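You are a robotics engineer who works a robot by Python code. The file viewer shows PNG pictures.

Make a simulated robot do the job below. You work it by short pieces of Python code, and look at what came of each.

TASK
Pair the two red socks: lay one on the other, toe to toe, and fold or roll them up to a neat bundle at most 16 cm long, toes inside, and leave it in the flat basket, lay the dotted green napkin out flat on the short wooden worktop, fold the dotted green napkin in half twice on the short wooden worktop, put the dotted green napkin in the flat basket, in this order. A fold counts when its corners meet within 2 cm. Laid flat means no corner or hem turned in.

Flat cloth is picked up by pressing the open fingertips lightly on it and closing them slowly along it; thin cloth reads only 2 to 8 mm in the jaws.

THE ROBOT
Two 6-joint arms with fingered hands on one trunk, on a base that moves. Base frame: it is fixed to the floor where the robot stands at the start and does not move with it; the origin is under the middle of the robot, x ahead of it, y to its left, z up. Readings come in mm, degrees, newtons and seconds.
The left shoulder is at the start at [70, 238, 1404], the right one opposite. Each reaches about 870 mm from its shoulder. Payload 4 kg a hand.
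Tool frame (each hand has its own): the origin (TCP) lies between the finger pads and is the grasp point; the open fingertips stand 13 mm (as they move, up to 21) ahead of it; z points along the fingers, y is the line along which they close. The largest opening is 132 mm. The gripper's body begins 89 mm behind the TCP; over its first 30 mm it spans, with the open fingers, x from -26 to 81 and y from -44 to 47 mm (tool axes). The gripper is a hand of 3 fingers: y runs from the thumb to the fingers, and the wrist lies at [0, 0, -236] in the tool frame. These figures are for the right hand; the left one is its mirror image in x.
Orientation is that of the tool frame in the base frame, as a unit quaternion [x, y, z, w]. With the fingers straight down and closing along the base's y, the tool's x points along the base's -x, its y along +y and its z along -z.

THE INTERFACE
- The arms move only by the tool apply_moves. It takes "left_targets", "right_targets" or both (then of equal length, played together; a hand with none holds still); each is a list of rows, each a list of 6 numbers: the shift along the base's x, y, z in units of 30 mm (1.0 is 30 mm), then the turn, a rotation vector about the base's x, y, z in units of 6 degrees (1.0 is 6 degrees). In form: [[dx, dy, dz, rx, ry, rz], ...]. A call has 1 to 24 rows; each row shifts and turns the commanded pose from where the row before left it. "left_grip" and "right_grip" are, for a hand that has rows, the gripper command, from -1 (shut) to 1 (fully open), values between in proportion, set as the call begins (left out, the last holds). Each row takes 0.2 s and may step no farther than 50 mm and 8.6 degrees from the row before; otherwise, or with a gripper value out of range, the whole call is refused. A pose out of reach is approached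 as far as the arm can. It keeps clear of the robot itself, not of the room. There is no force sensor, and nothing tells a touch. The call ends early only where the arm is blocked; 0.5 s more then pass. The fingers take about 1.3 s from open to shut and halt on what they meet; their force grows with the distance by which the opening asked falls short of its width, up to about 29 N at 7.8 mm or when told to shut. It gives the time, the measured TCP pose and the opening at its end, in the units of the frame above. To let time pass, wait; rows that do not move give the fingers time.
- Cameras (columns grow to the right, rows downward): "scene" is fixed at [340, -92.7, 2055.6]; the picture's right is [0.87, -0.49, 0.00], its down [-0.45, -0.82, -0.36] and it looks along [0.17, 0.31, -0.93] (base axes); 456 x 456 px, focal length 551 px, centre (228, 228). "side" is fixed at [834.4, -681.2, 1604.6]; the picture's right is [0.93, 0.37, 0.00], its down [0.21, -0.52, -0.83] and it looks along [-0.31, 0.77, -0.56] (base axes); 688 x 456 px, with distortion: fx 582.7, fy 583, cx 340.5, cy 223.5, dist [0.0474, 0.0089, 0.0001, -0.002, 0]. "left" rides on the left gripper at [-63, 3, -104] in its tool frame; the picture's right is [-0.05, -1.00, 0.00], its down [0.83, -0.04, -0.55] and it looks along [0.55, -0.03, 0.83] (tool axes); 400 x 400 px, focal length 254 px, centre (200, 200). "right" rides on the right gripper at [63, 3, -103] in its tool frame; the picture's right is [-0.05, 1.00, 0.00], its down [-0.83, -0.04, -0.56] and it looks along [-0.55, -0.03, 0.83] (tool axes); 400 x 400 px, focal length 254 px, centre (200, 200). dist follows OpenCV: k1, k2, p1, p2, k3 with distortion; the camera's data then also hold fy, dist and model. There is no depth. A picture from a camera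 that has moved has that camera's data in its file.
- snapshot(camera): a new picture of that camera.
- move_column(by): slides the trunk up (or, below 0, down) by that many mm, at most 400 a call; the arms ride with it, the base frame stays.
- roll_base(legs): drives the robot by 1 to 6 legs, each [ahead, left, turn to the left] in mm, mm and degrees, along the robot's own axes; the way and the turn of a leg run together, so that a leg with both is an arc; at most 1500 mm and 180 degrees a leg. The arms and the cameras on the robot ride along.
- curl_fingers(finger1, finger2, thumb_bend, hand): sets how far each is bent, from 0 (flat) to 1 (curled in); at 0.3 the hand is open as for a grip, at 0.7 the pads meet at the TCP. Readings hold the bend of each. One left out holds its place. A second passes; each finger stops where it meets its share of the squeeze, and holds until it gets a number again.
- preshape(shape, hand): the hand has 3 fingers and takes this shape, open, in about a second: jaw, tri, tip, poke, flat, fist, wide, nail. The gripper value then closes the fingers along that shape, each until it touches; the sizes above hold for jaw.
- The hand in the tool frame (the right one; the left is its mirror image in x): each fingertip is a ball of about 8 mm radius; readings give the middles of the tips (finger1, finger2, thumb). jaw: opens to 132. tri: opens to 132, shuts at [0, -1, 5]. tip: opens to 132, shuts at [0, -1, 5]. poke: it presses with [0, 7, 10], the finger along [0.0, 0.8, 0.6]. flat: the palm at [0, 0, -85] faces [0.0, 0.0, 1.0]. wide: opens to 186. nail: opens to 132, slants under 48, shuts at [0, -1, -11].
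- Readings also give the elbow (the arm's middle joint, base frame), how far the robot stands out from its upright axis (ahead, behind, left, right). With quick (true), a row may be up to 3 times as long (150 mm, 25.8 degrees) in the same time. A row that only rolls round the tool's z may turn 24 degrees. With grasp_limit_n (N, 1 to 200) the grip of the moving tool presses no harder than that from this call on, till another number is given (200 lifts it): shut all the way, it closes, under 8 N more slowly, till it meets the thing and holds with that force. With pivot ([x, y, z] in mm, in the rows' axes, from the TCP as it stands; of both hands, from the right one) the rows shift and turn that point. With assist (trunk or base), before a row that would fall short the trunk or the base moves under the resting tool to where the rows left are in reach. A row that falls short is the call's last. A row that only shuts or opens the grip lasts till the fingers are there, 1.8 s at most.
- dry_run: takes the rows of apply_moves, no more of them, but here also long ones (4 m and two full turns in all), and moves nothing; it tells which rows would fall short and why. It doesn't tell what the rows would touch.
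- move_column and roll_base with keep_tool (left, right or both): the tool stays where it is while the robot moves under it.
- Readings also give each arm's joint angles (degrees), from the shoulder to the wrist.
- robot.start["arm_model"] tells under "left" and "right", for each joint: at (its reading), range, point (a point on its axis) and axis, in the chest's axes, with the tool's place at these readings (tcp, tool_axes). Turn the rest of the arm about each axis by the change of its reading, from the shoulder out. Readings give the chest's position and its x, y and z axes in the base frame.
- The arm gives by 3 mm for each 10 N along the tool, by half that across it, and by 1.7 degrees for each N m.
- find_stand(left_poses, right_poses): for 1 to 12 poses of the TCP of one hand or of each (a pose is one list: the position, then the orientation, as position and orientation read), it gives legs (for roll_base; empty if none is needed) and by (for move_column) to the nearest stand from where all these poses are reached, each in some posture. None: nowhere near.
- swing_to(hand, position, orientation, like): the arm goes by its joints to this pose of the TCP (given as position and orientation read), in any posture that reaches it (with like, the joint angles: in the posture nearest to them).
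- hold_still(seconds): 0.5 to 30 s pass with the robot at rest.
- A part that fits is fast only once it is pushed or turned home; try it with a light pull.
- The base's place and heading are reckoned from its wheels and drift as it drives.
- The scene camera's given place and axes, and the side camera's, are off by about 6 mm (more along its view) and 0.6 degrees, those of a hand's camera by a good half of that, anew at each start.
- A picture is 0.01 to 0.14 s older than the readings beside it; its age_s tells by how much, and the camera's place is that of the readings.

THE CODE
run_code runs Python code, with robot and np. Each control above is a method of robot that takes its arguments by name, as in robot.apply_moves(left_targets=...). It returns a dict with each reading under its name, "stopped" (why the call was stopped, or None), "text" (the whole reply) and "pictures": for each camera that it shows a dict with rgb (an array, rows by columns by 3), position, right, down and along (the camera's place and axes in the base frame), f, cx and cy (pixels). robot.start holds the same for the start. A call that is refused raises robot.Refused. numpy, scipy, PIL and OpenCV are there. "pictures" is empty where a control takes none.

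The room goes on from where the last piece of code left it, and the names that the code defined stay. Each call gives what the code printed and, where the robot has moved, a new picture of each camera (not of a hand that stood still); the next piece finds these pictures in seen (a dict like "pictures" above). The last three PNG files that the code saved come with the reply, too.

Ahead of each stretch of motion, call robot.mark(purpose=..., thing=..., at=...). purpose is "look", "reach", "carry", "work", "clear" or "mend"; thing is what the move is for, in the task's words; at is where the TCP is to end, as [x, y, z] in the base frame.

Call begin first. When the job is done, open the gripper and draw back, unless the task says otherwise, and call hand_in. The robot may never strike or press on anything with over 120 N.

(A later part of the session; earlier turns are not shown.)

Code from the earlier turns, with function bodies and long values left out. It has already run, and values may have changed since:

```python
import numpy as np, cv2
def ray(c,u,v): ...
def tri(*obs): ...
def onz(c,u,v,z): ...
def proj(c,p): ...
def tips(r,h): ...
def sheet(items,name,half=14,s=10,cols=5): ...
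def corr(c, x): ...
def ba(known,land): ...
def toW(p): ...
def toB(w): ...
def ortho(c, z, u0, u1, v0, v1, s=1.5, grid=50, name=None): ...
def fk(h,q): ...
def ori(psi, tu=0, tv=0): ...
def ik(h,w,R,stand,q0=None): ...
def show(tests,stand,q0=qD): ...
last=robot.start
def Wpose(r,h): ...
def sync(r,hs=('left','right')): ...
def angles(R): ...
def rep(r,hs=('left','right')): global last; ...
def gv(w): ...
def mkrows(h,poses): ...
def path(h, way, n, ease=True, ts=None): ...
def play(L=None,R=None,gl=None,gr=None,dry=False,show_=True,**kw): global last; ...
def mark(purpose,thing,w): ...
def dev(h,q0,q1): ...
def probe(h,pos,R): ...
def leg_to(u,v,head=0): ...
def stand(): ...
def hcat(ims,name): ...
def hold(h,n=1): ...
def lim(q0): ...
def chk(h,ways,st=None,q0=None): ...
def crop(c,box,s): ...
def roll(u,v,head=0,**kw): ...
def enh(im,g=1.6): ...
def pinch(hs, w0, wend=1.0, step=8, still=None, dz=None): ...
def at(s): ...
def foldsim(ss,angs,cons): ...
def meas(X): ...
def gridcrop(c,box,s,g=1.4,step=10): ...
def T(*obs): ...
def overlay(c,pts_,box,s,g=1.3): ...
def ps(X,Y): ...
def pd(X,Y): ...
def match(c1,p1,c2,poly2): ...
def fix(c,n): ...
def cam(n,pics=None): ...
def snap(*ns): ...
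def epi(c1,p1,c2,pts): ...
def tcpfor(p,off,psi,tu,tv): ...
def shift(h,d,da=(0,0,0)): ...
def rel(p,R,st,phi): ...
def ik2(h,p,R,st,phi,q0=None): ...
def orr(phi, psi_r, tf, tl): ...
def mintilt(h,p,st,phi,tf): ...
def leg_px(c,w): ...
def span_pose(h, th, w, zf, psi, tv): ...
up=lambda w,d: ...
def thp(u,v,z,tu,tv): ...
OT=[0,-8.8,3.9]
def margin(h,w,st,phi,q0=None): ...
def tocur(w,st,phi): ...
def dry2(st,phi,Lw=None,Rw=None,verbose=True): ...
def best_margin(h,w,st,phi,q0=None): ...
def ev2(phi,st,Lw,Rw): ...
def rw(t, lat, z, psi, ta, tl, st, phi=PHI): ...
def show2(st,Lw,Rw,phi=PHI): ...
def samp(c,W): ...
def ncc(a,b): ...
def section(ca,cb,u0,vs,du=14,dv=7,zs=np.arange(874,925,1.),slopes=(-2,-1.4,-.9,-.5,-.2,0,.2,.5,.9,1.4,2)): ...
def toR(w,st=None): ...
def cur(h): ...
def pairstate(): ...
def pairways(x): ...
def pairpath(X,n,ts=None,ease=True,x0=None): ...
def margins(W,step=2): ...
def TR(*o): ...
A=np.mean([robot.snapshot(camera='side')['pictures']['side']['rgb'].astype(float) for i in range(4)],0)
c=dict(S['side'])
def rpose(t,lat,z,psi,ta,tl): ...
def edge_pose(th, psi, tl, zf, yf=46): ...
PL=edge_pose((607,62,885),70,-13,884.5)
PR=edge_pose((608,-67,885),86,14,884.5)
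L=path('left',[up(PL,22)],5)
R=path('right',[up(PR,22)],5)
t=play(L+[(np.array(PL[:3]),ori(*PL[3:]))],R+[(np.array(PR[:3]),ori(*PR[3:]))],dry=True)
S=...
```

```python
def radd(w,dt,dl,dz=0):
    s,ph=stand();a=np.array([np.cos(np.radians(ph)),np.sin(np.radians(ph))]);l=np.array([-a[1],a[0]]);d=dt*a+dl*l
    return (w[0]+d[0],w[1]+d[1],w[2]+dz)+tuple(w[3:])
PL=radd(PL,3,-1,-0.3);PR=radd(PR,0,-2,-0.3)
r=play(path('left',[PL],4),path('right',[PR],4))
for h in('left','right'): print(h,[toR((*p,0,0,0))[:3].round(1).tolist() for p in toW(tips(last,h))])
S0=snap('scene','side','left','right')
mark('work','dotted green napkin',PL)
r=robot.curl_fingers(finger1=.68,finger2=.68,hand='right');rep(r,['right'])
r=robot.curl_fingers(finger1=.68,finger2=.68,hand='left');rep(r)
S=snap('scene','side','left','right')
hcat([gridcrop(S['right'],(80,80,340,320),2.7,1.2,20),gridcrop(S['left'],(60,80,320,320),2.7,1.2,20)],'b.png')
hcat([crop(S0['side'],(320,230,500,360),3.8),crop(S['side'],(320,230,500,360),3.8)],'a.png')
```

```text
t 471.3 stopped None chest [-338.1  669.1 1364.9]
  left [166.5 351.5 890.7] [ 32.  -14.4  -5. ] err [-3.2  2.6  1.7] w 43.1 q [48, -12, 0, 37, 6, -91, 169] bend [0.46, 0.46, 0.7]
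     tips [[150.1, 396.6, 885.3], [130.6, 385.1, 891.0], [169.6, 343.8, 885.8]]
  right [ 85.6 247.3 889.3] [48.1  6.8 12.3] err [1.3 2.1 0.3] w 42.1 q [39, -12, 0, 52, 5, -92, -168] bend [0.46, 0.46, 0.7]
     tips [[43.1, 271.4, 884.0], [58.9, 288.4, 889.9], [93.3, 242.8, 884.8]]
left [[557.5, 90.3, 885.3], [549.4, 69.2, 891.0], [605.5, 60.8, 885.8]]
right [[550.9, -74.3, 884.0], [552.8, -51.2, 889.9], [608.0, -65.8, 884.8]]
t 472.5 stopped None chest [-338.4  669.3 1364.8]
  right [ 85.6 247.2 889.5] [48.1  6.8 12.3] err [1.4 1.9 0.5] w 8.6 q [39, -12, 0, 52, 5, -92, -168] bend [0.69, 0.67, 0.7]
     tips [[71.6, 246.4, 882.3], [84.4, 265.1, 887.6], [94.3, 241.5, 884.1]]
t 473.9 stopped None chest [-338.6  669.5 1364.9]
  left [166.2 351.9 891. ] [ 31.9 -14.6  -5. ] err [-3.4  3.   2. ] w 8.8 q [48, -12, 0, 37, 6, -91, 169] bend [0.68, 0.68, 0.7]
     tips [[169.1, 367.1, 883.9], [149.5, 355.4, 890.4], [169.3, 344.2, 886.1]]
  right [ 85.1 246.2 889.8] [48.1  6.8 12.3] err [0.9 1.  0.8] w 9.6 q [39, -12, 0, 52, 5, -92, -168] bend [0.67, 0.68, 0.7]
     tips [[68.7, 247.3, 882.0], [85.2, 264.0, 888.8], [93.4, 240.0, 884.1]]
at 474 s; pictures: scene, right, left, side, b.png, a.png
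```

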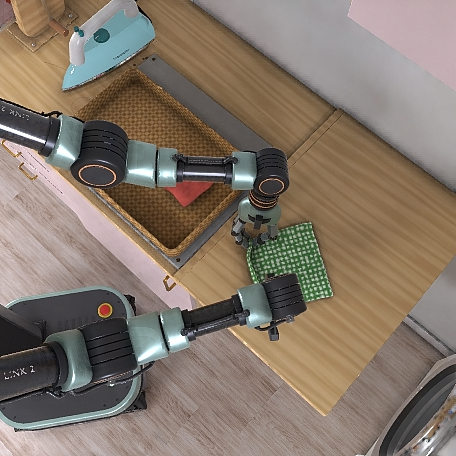

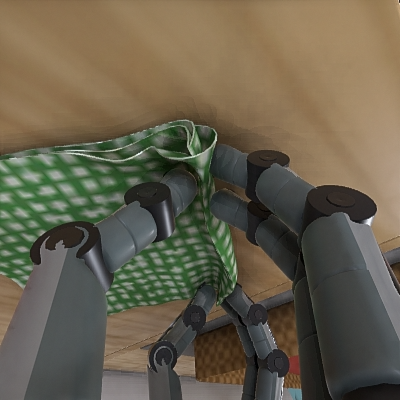

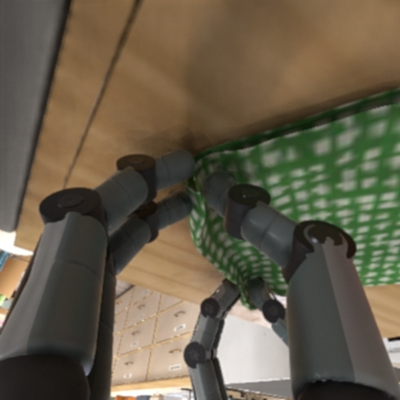

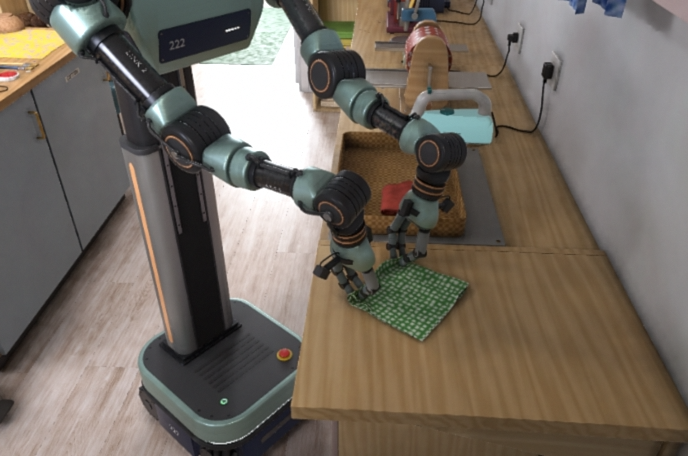

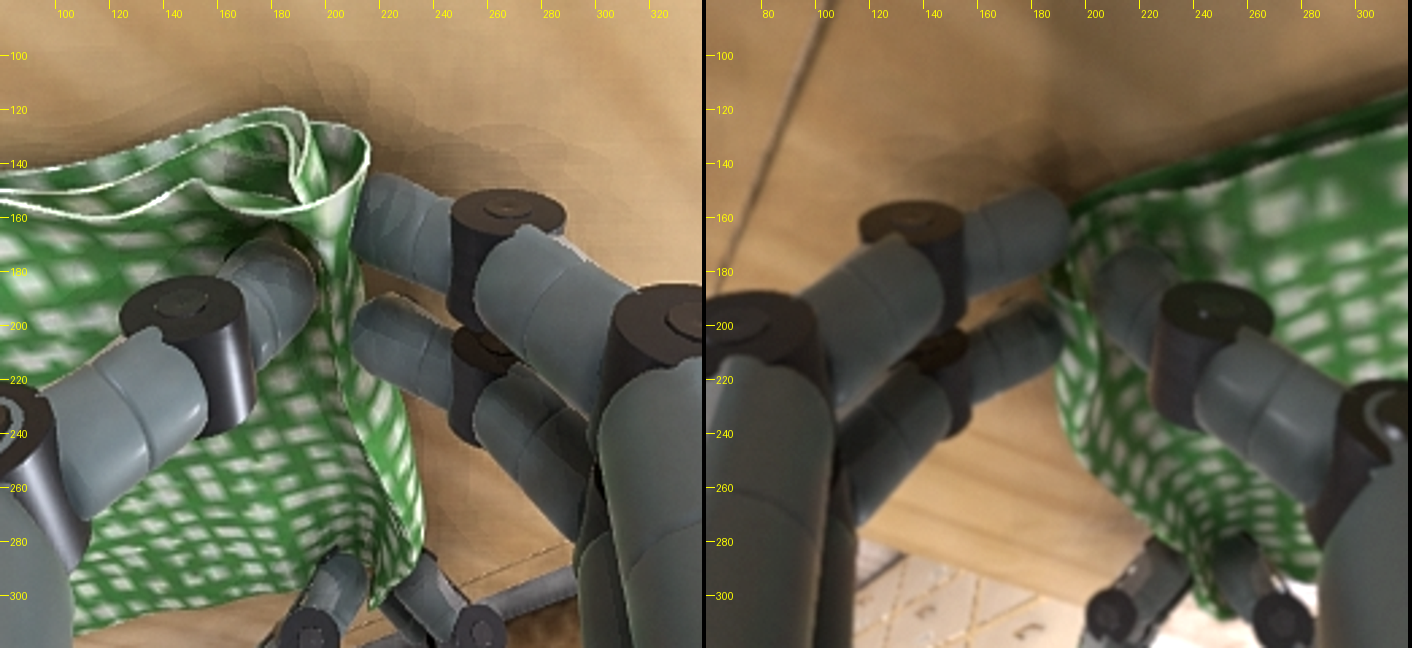

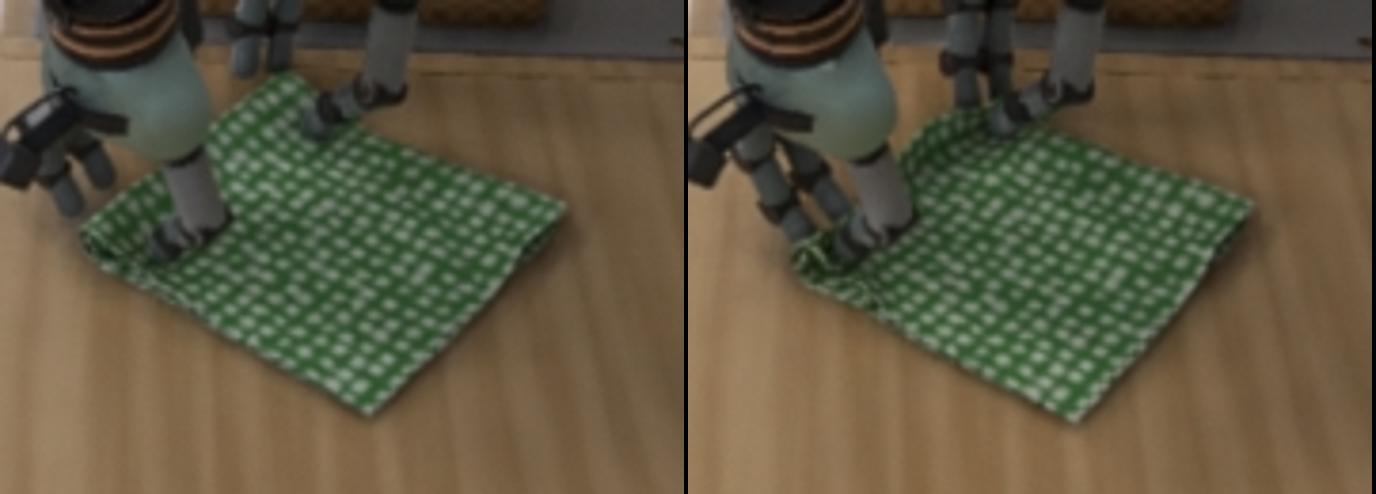

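```python
hcat([gridcrop(S0['right'],(130,105,280,255),4.6,1.3,20),gridcrop(S['right'],(130,105,280,255),4.6,1.3,20)],'b.png')
hcat([gridcrop(S0['left'],(130,130,280,280),4.6,1.5,20),gridcrop(S['left'],(130,130,280,280),4.6,1.5,20)],'a.png')
hcat([gridcrop(S['right'],(180,250,280,330),7,1.5,20),gridcrop(S['left'],(190,250,290,330),7,1.5,20)],'c.png')
```

```text
at 474 s; pictures: b.png, a.png, c.png
```

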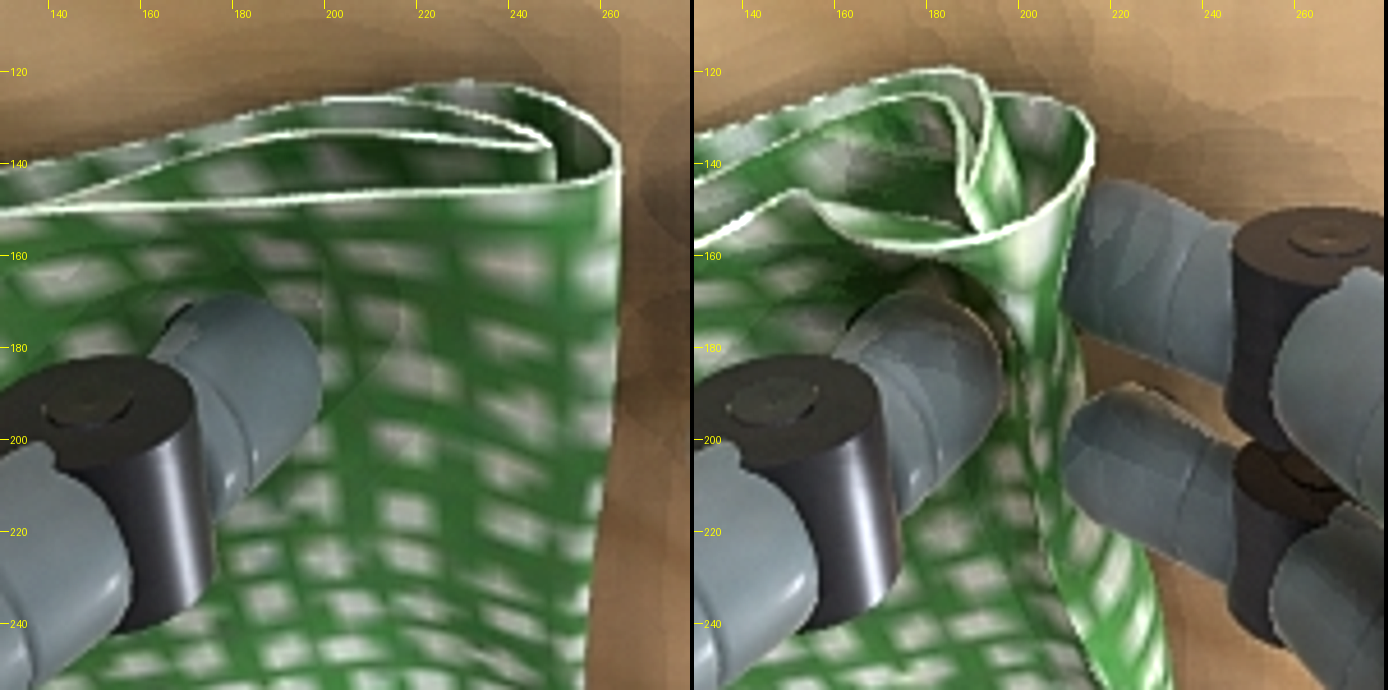

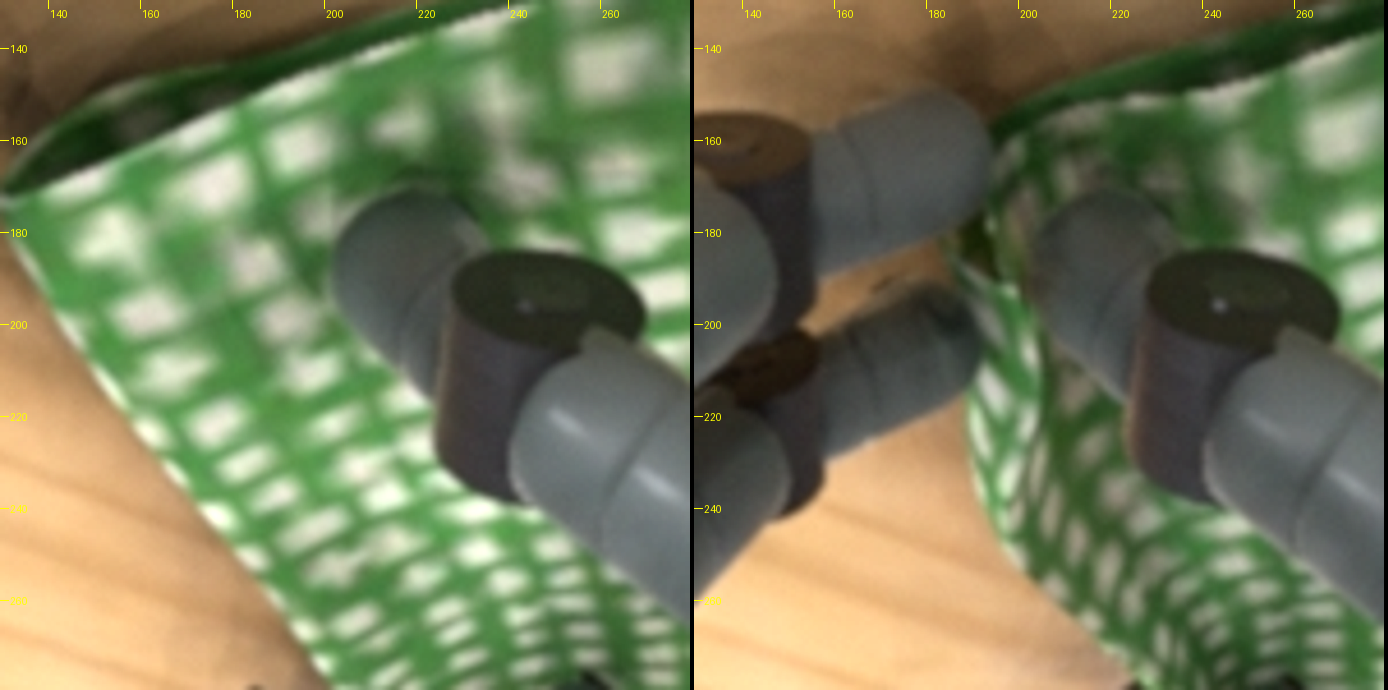

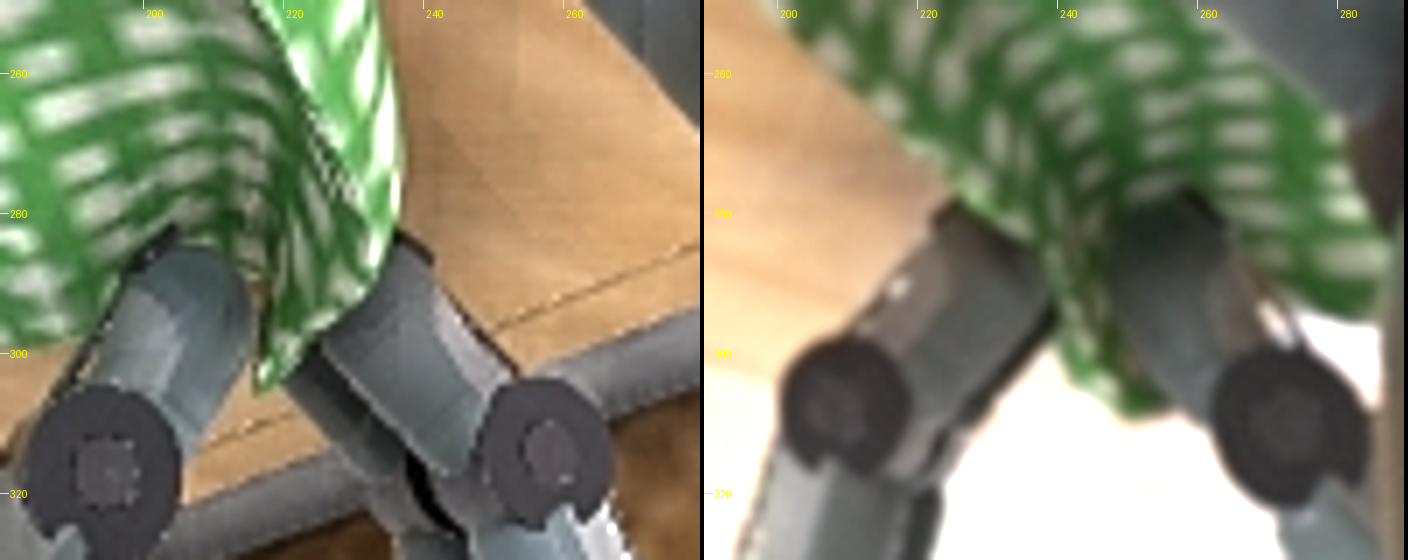

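```python
PL2=edge_pose((623,56,883.2),69,-11,884,yf=32);PR2=edge_pose((621,-67.5,883.2),86,11.5,883.8,yf=32)
print(toR(PL2).round(1),toR(PR2).round(1));margins([(up(PL2,5),up(PR2,5)),(PL2,PR2)],1)
mid=lambda a,b,dz:up(tuple((np.array(a)+np.array(b))/2),dz)
L=path('left',[up(PL,5),up(PL2,7),PL2],6);R=path('right',[up(PR,4),up(PR2,6),PR2],6)
t=play(L,R,dry=True)
if 'every row' in t['text']:
    mark('mend','dotted green napkin',PL2)
    r=robot.curl_fingers(finger1=.54,finger2=.54,hand='left')
    r=robot.curl_fingers(finger1=.54,finger2=.54,hand='right')
    r=play(L,R)
    for h in('left','right'): print(h,[toR((*p,0,0,0))[:3].round(1).tolist() for p in toW(tips(last,h))])
    S0=snap('scene','side','left','right')
    hcat([gridcrop(S0['right'],(100,90,320,320),3,1.3,20),gridcrop(S0['left'],(80,90,300,320),3,1.4,20)],'b.png')
```

```text
[615.7  60.  887.9  69.  -10.9 -11. ] [612.5 -67.8 887.8  86.   -4.3  11.5]
893 [62, -12, 0, 11, 7, -80, 168] 10.7 6.2 [49, -12, 0, 34, 4, -87, -167] 0.0 5.5
888 [61, -12, 0, 11, 7, -79, 168] 11.9 6.3 [50, -12, 0, 33, 4, -86, -167] 0.0 5.7
left hand would fall short: row 4, 6 (row 4: the arm is stretched; short by 4.0 mm and 1.0 degrees; the last pose is in reach with the trunk moved by -50.0 mm; with assist the robot looks for a place from which the rows are in reach)
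left fingertips at the last pose, as now bent (base frame): [[610.0, 236.0, 882.0], [595.0, 218.0, 888.0], [617.0, 214.0, 884.0]]
right fingertips at the last pose, as now bent (base frame): [[551.0, 98.0, 880.0], [560.0, 120.0, 886.0], [575.0, 100.0, 882.0]]
at 474 s; pictures: scene, side
```

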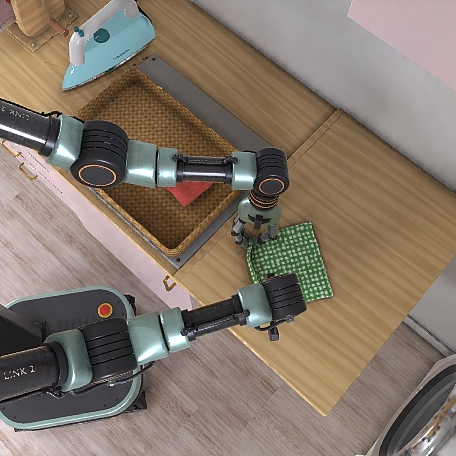

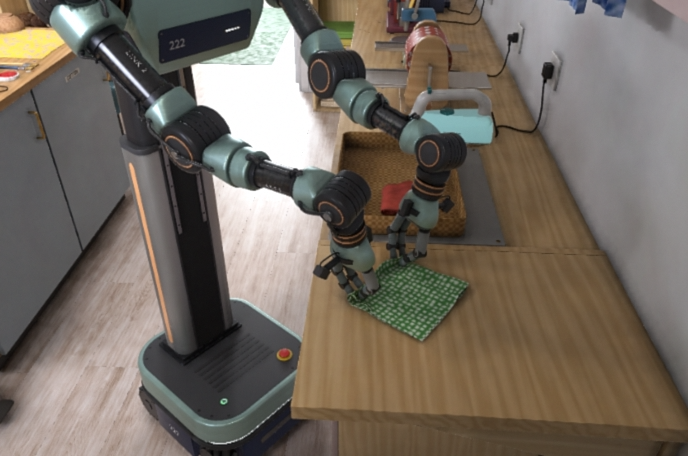

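```python
PL2=tcpfor(rpose(621,56,883.4,0,0,0)[:3],OT,*rpose(0,0,0,69,-6,-9)[3:])
print(toR(PL2).round(1));margins([(up(PL2,5),up(PR2,5)),(PL2,PR2)],1)
L=path('left',[up(PL,5),up(PL2,7),PL2],6);R=path('right',[up(PR,4),up(PR2,6),PR2],6)
t=play(L,R,dry=True)
if 'every row' in t['text']:
    mark('mend','dotted green napkin',PL2)
    r=robot.curl_fingers(finger1=.54,finger2=.54,hand='left')
    r=robot.curl_fingers(finger1=.54,finger2=.54,hand='right')
    r=play(L,R)
    for h in('left','right'): print(h,[toR((*p,0,0,0))[:3].round(1).tolist() for p in toW(tips(last,h))])
    S0=snap('scene','side','left','right')
    hcat([gridcrop(S0['right'],(100,90,320,320),3,1.3,20),gridcrop(S0['left'],(80,90,300,320),3,1.4,20)],'b.png')
```

```text
[613.2  59.8 887.6  69.   -6.   -9. ]
893 [55, -13, 0, 23, 3, -83, 170] 0.0 4.9 [49, -12, 0, 34, 4, -87, -167] 0.0 5.5
888 [57, -13, 0, 20, 3, -81, 170] 0.0 5.1 [50, -12, 0, 33, 4, -86, -167] 0.0 5.7
every row is in reach
left fingertips at the last pose, as now bent (base frame): [[608.0, 236.0, 882.0], [593.0, 219.0, 886.0], [615.0, 214.0, 884.0]]
right fingertips at the last pose, as now bent (base frame): [[551.0, 98.0, 880.0], [560.0, 120.0, 886.0], [575.0, 100.0, 882.0]]
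t 477.8 stopped None chest [-338.4  669.1 1365. ]
  left [173.1 338.5 888.9] [ 30.8 -10.1  -3.3] err [-1.9  0.3  1.3] w 30.2 q [50, -14, 0, 32, 1, -87, 170] bend [0.54, 0.54, 0.7]
     tips [[164.7, 373.8, 882.0], [145.1, 361.8, 887.8], [176.5, 330.9, 884.7]]
  right [ 97.4 238.8 888.9] [47.6  4.1 11.3] err [1.8 0.4 1.1] w 29.6 q [46, -12, 0, 40, 3, -89, -167] bend [0.54, 0.54, 0.7]
     tips [[64.1, 254.2, 883.9], [80.5, 271.9, 888.9], [104.6, 233.2, 883.8]]
left [[583.1, 81.4, 882.0], [575.1, 59.8, 887.8], [618.9, 54.9, 884.7]]
right [[578.0, -74.8, 883.9], [580.0, -50.8, 888.9], [622.8, -66.3, 883.8]]
at 478 s; pictures: scene, right, left, side, b.png
```

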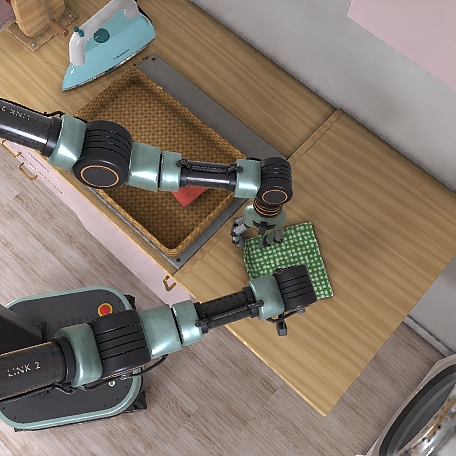

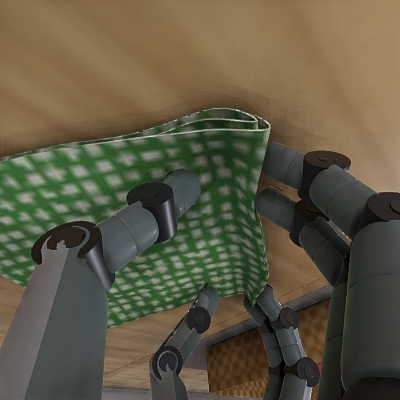

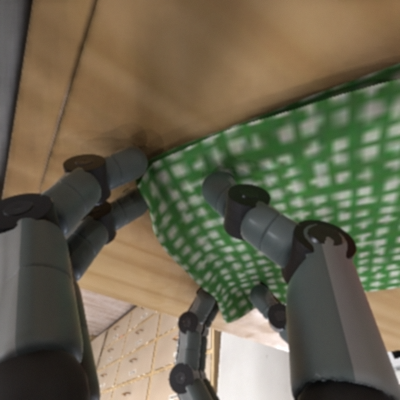

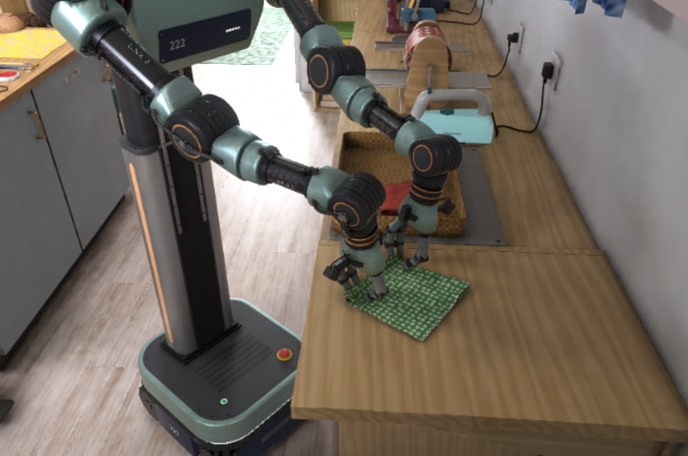

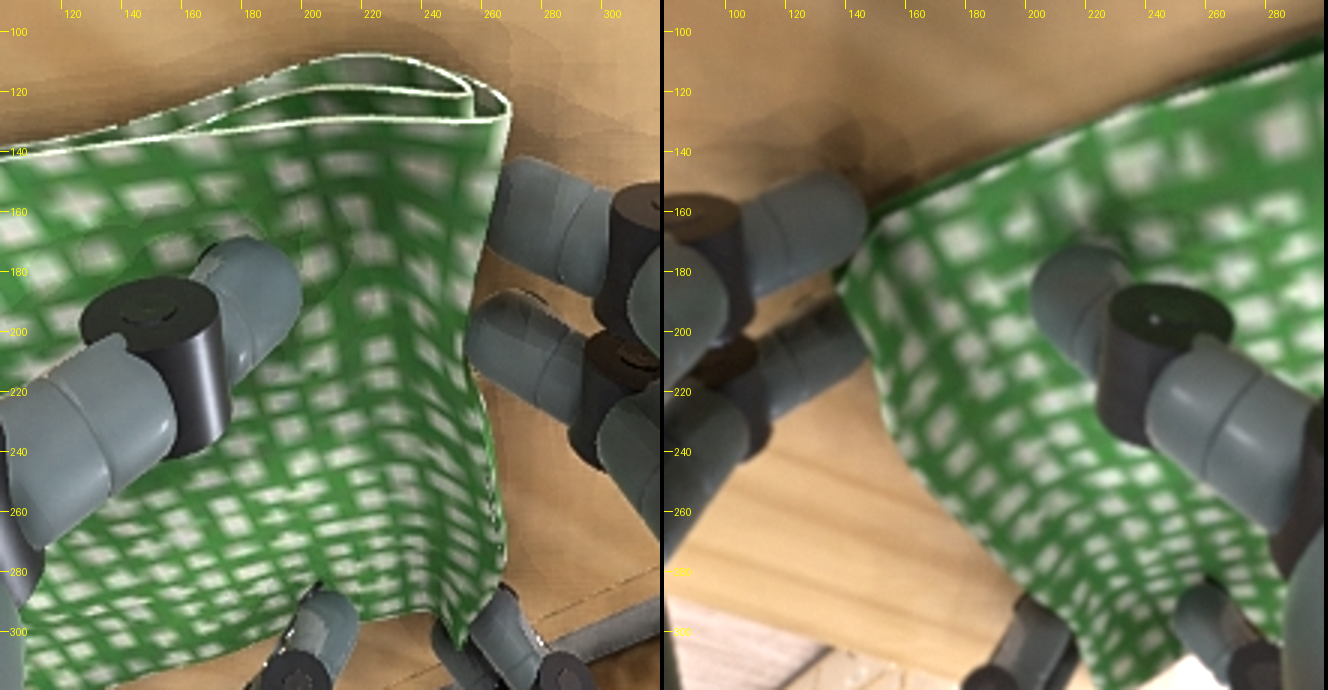

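```python
mark('work','dotted green napkin',PL2)
r=robot.curl_fingers(finger1=.68,finger2=.68,hand='left')
r=robot.curl_fingers(finger1=.68,finger2=.68,hand='right');rep(r)
S=snap('scene','side','left','right')
hcat([gridcrop(S['right'],(100,90,320,330),3,1.3,20),gridcrop(S['left'],(100,90,320,330),3,1.4,20)],'b.png')
hcat([crop(S0['side'],(320,230,500,360),3.8),crop(S['side'],(320,230,500,360),3.8)],'a.png')
```

```text
t 480.6 stopped None chest [-338.6  670.1 1364.6]
  left [172.7 339.  889.1] [ 30.8 -10.1  -3.3] err [-2.3  0.8  1.5] w 8.5 q [51, -14, 0, 32, 1, -87, 170] bend [0.68, 0.67, 0.7]
     tips [[176.2, 353.9, 882.9], [154.8, 343.1, 885.8], [177.0, 330.3, 884.6]]
  right [ 95.4 241.2 889.2] [47.6  4.1 11.4] err [-0.2  2.8  1.4] w 6.9 q [46, -12, 0, 40, 3, -89, -167] bend [0.7, 0.67, 0.7]
     tips [[83.1, 238.0, 881.9], [93.7, 259.2, 887.8], [103.3, 234.5, 883.7]]
at 481 s; pictures: scene, right, left, side, b.png, a.png
```

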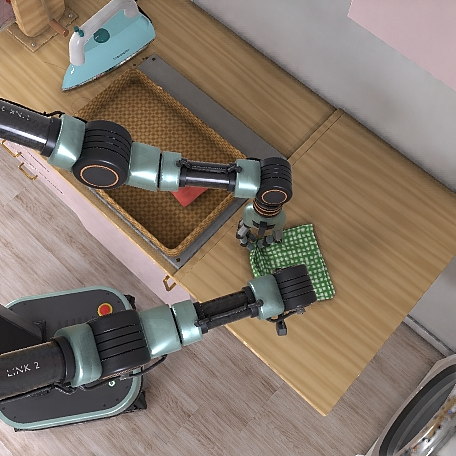

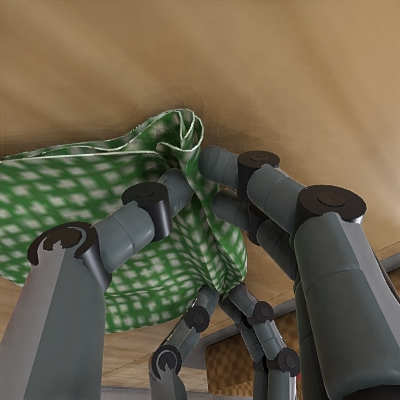

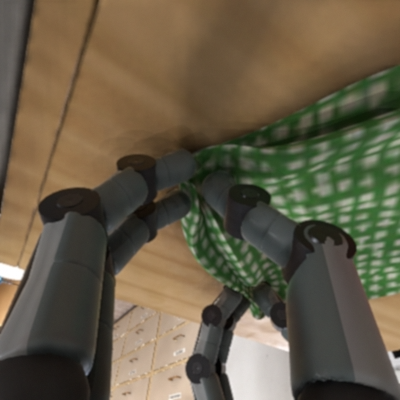

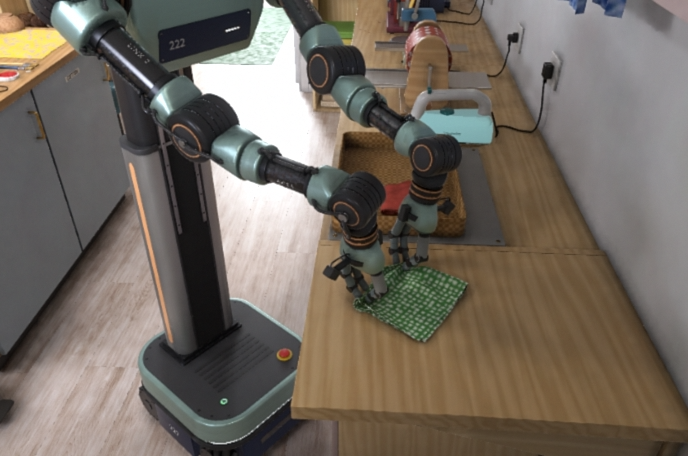

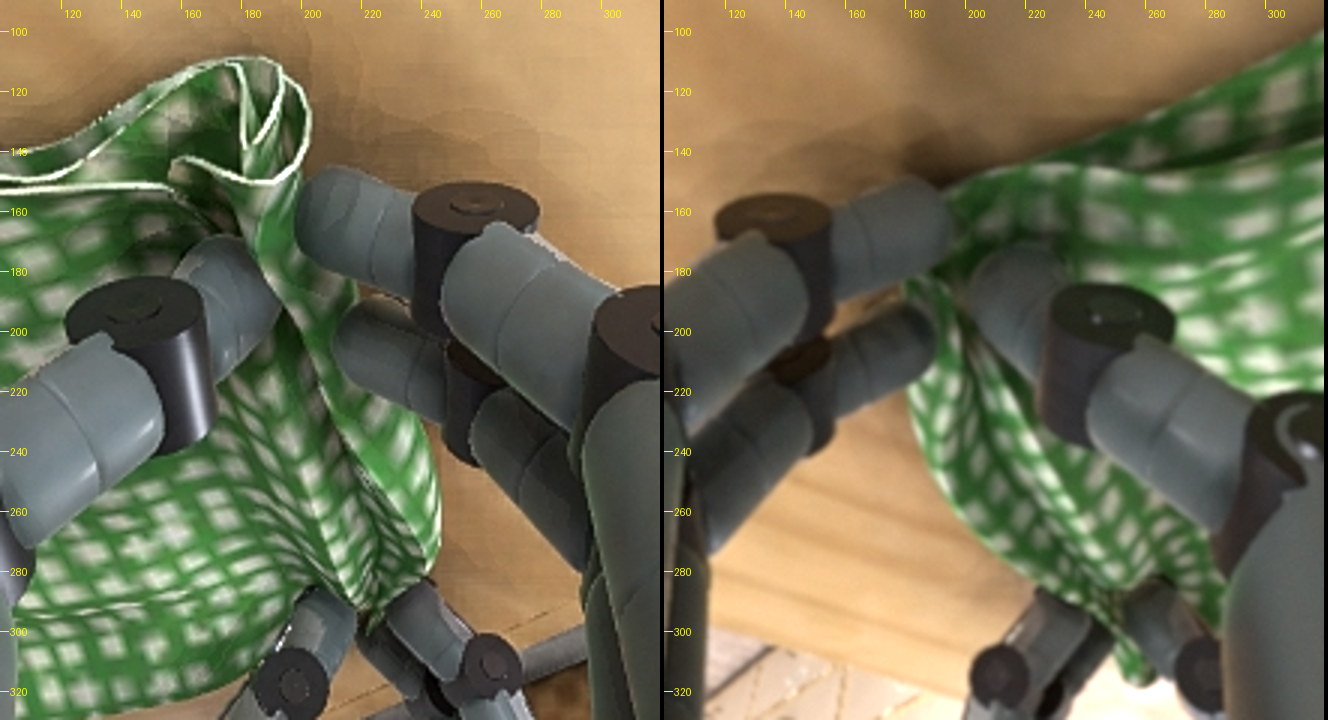

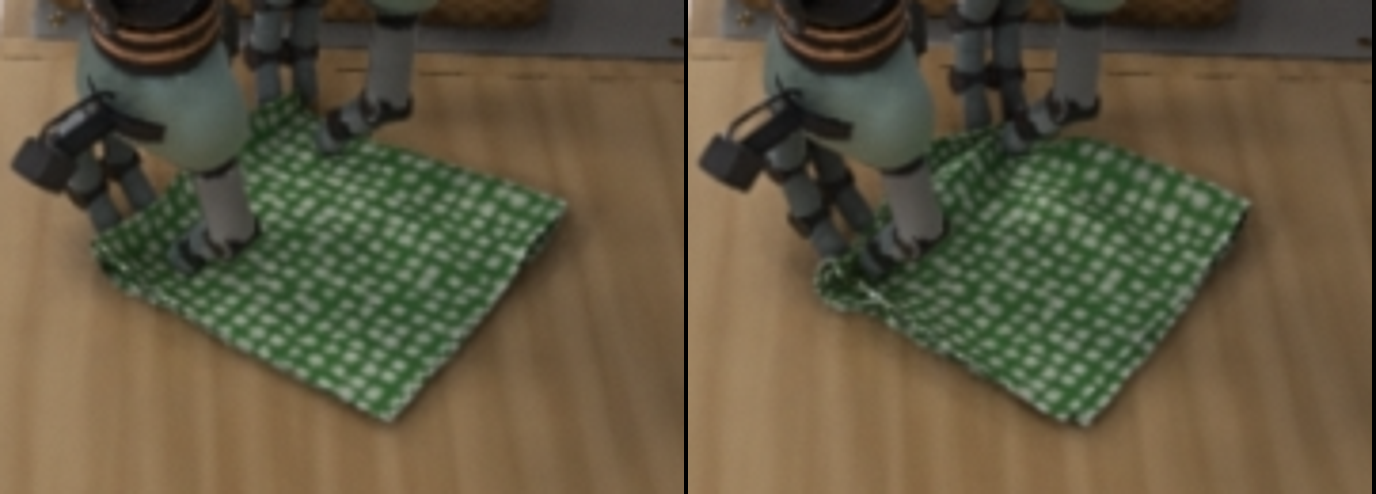

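```python
hcat([gridcrop(S['side'],(345,255,480,350),10,1.4,10)],'a.png')
hcat([gridcrop(S['scene'],(240,215,345,310),9,1.1,10)],'c.png')
hcat([gridcrop(S['right'],(130,95,280,325),4.2,1.4,20),gridcrop(S['left'],(160,60,400,325),3.1,1.5,20)],'b.png')
```

```text
at 481 s; pictures: a.png, c.png, b.png
```

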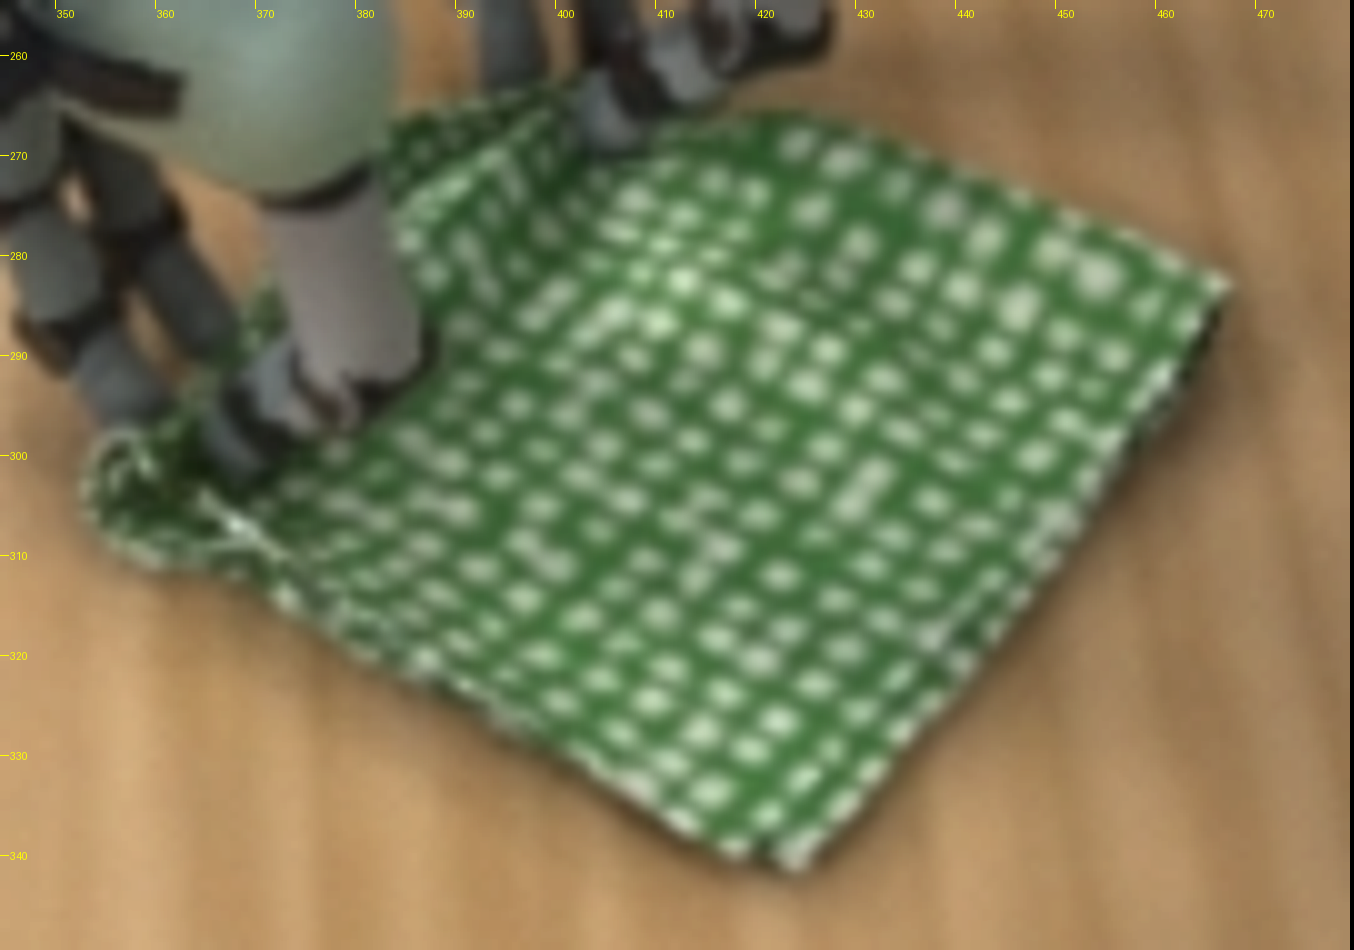

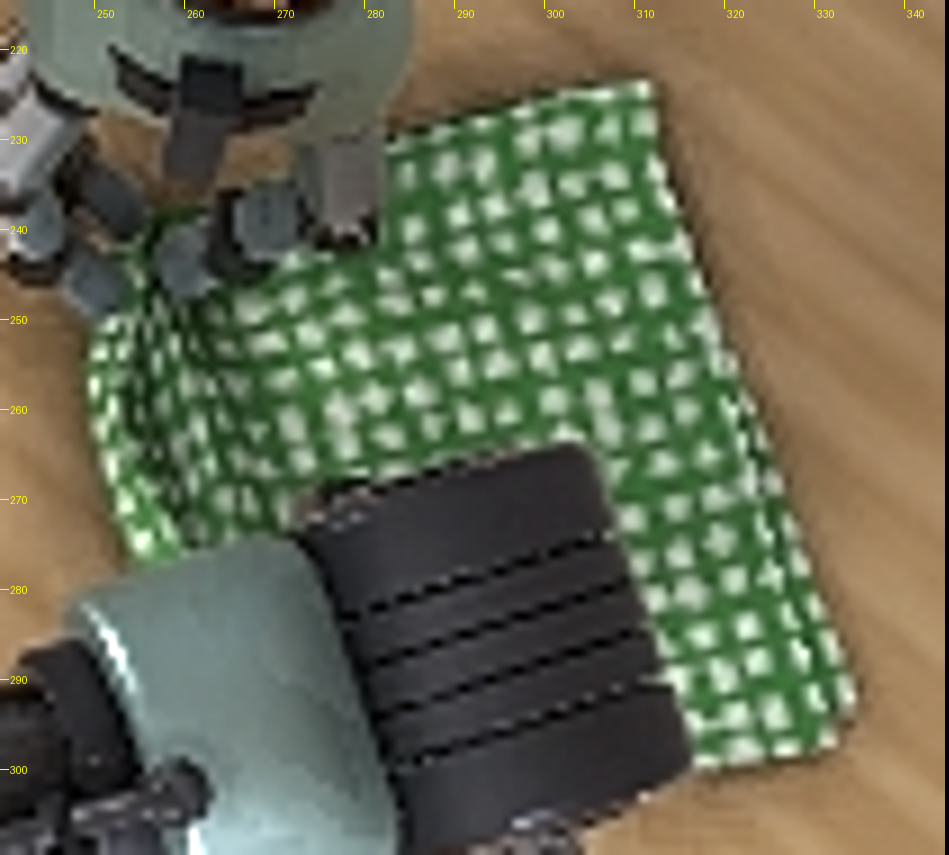

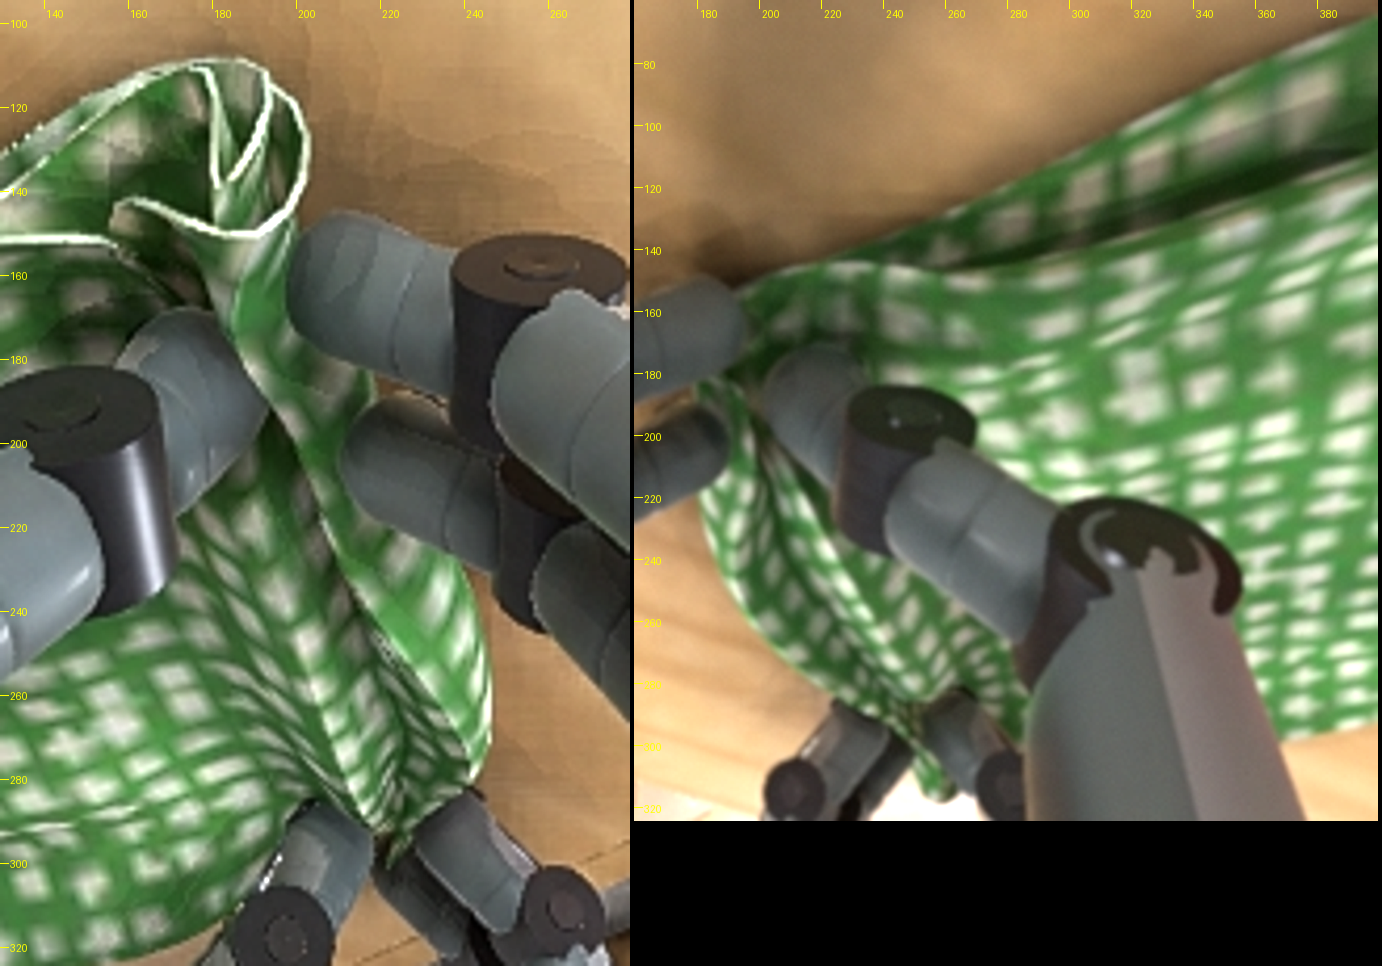

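```python
mark('mend','dotted green napkin',PL2)
r=robot.curl_fingers(finger1=.42,finger2=.42,hand='right')
r=robot.curl_fingers(finger1=.42,finger2=.42,hand='left');rep(r)
S=snap('scene','side','left','right')
hcat([gridcrop(S['right'],(100,90,340,330),2.8,1.3,20),gridcrop(S['left'],(80,90,320,330),2.8,1.4,20)],'b.png')
hcat([gridcrop(S['side'],(335,245,480,350),9,1.4,10)],'a.png')
```

```text
t 483.2 stopped None chest [-337.4  670.2 1364.8]
  left [172.8 338.7 888.7] [ 30.8 -10.1  -3.3] err [-2.2  0.5  1.1] w 54.1 q [50, -14, 0, 32, 1, -87, 170] bend [0.39, 0.42, 0.7]
     tips [[151.6, 395.4, 884.9], [134.4, 378.2, 886.7], [176.6, 330.5, 884.3]]
  right [ 96.4 240.1 886.8] [47.6  4.1 11.4] err [ 0.8  1.7 -1. ] w 48.4 q [46, -12, 0, 40, 3, -89, -167] bend [0.42, 0.42, 0.7]
     tips [[47.9, 269.3, 883.7], [65.4, 286.1, 888.7], [102.4, 236.0, 881.8]]
at 483 s; pictures: scene, right, left, side, b.png, a.png
```

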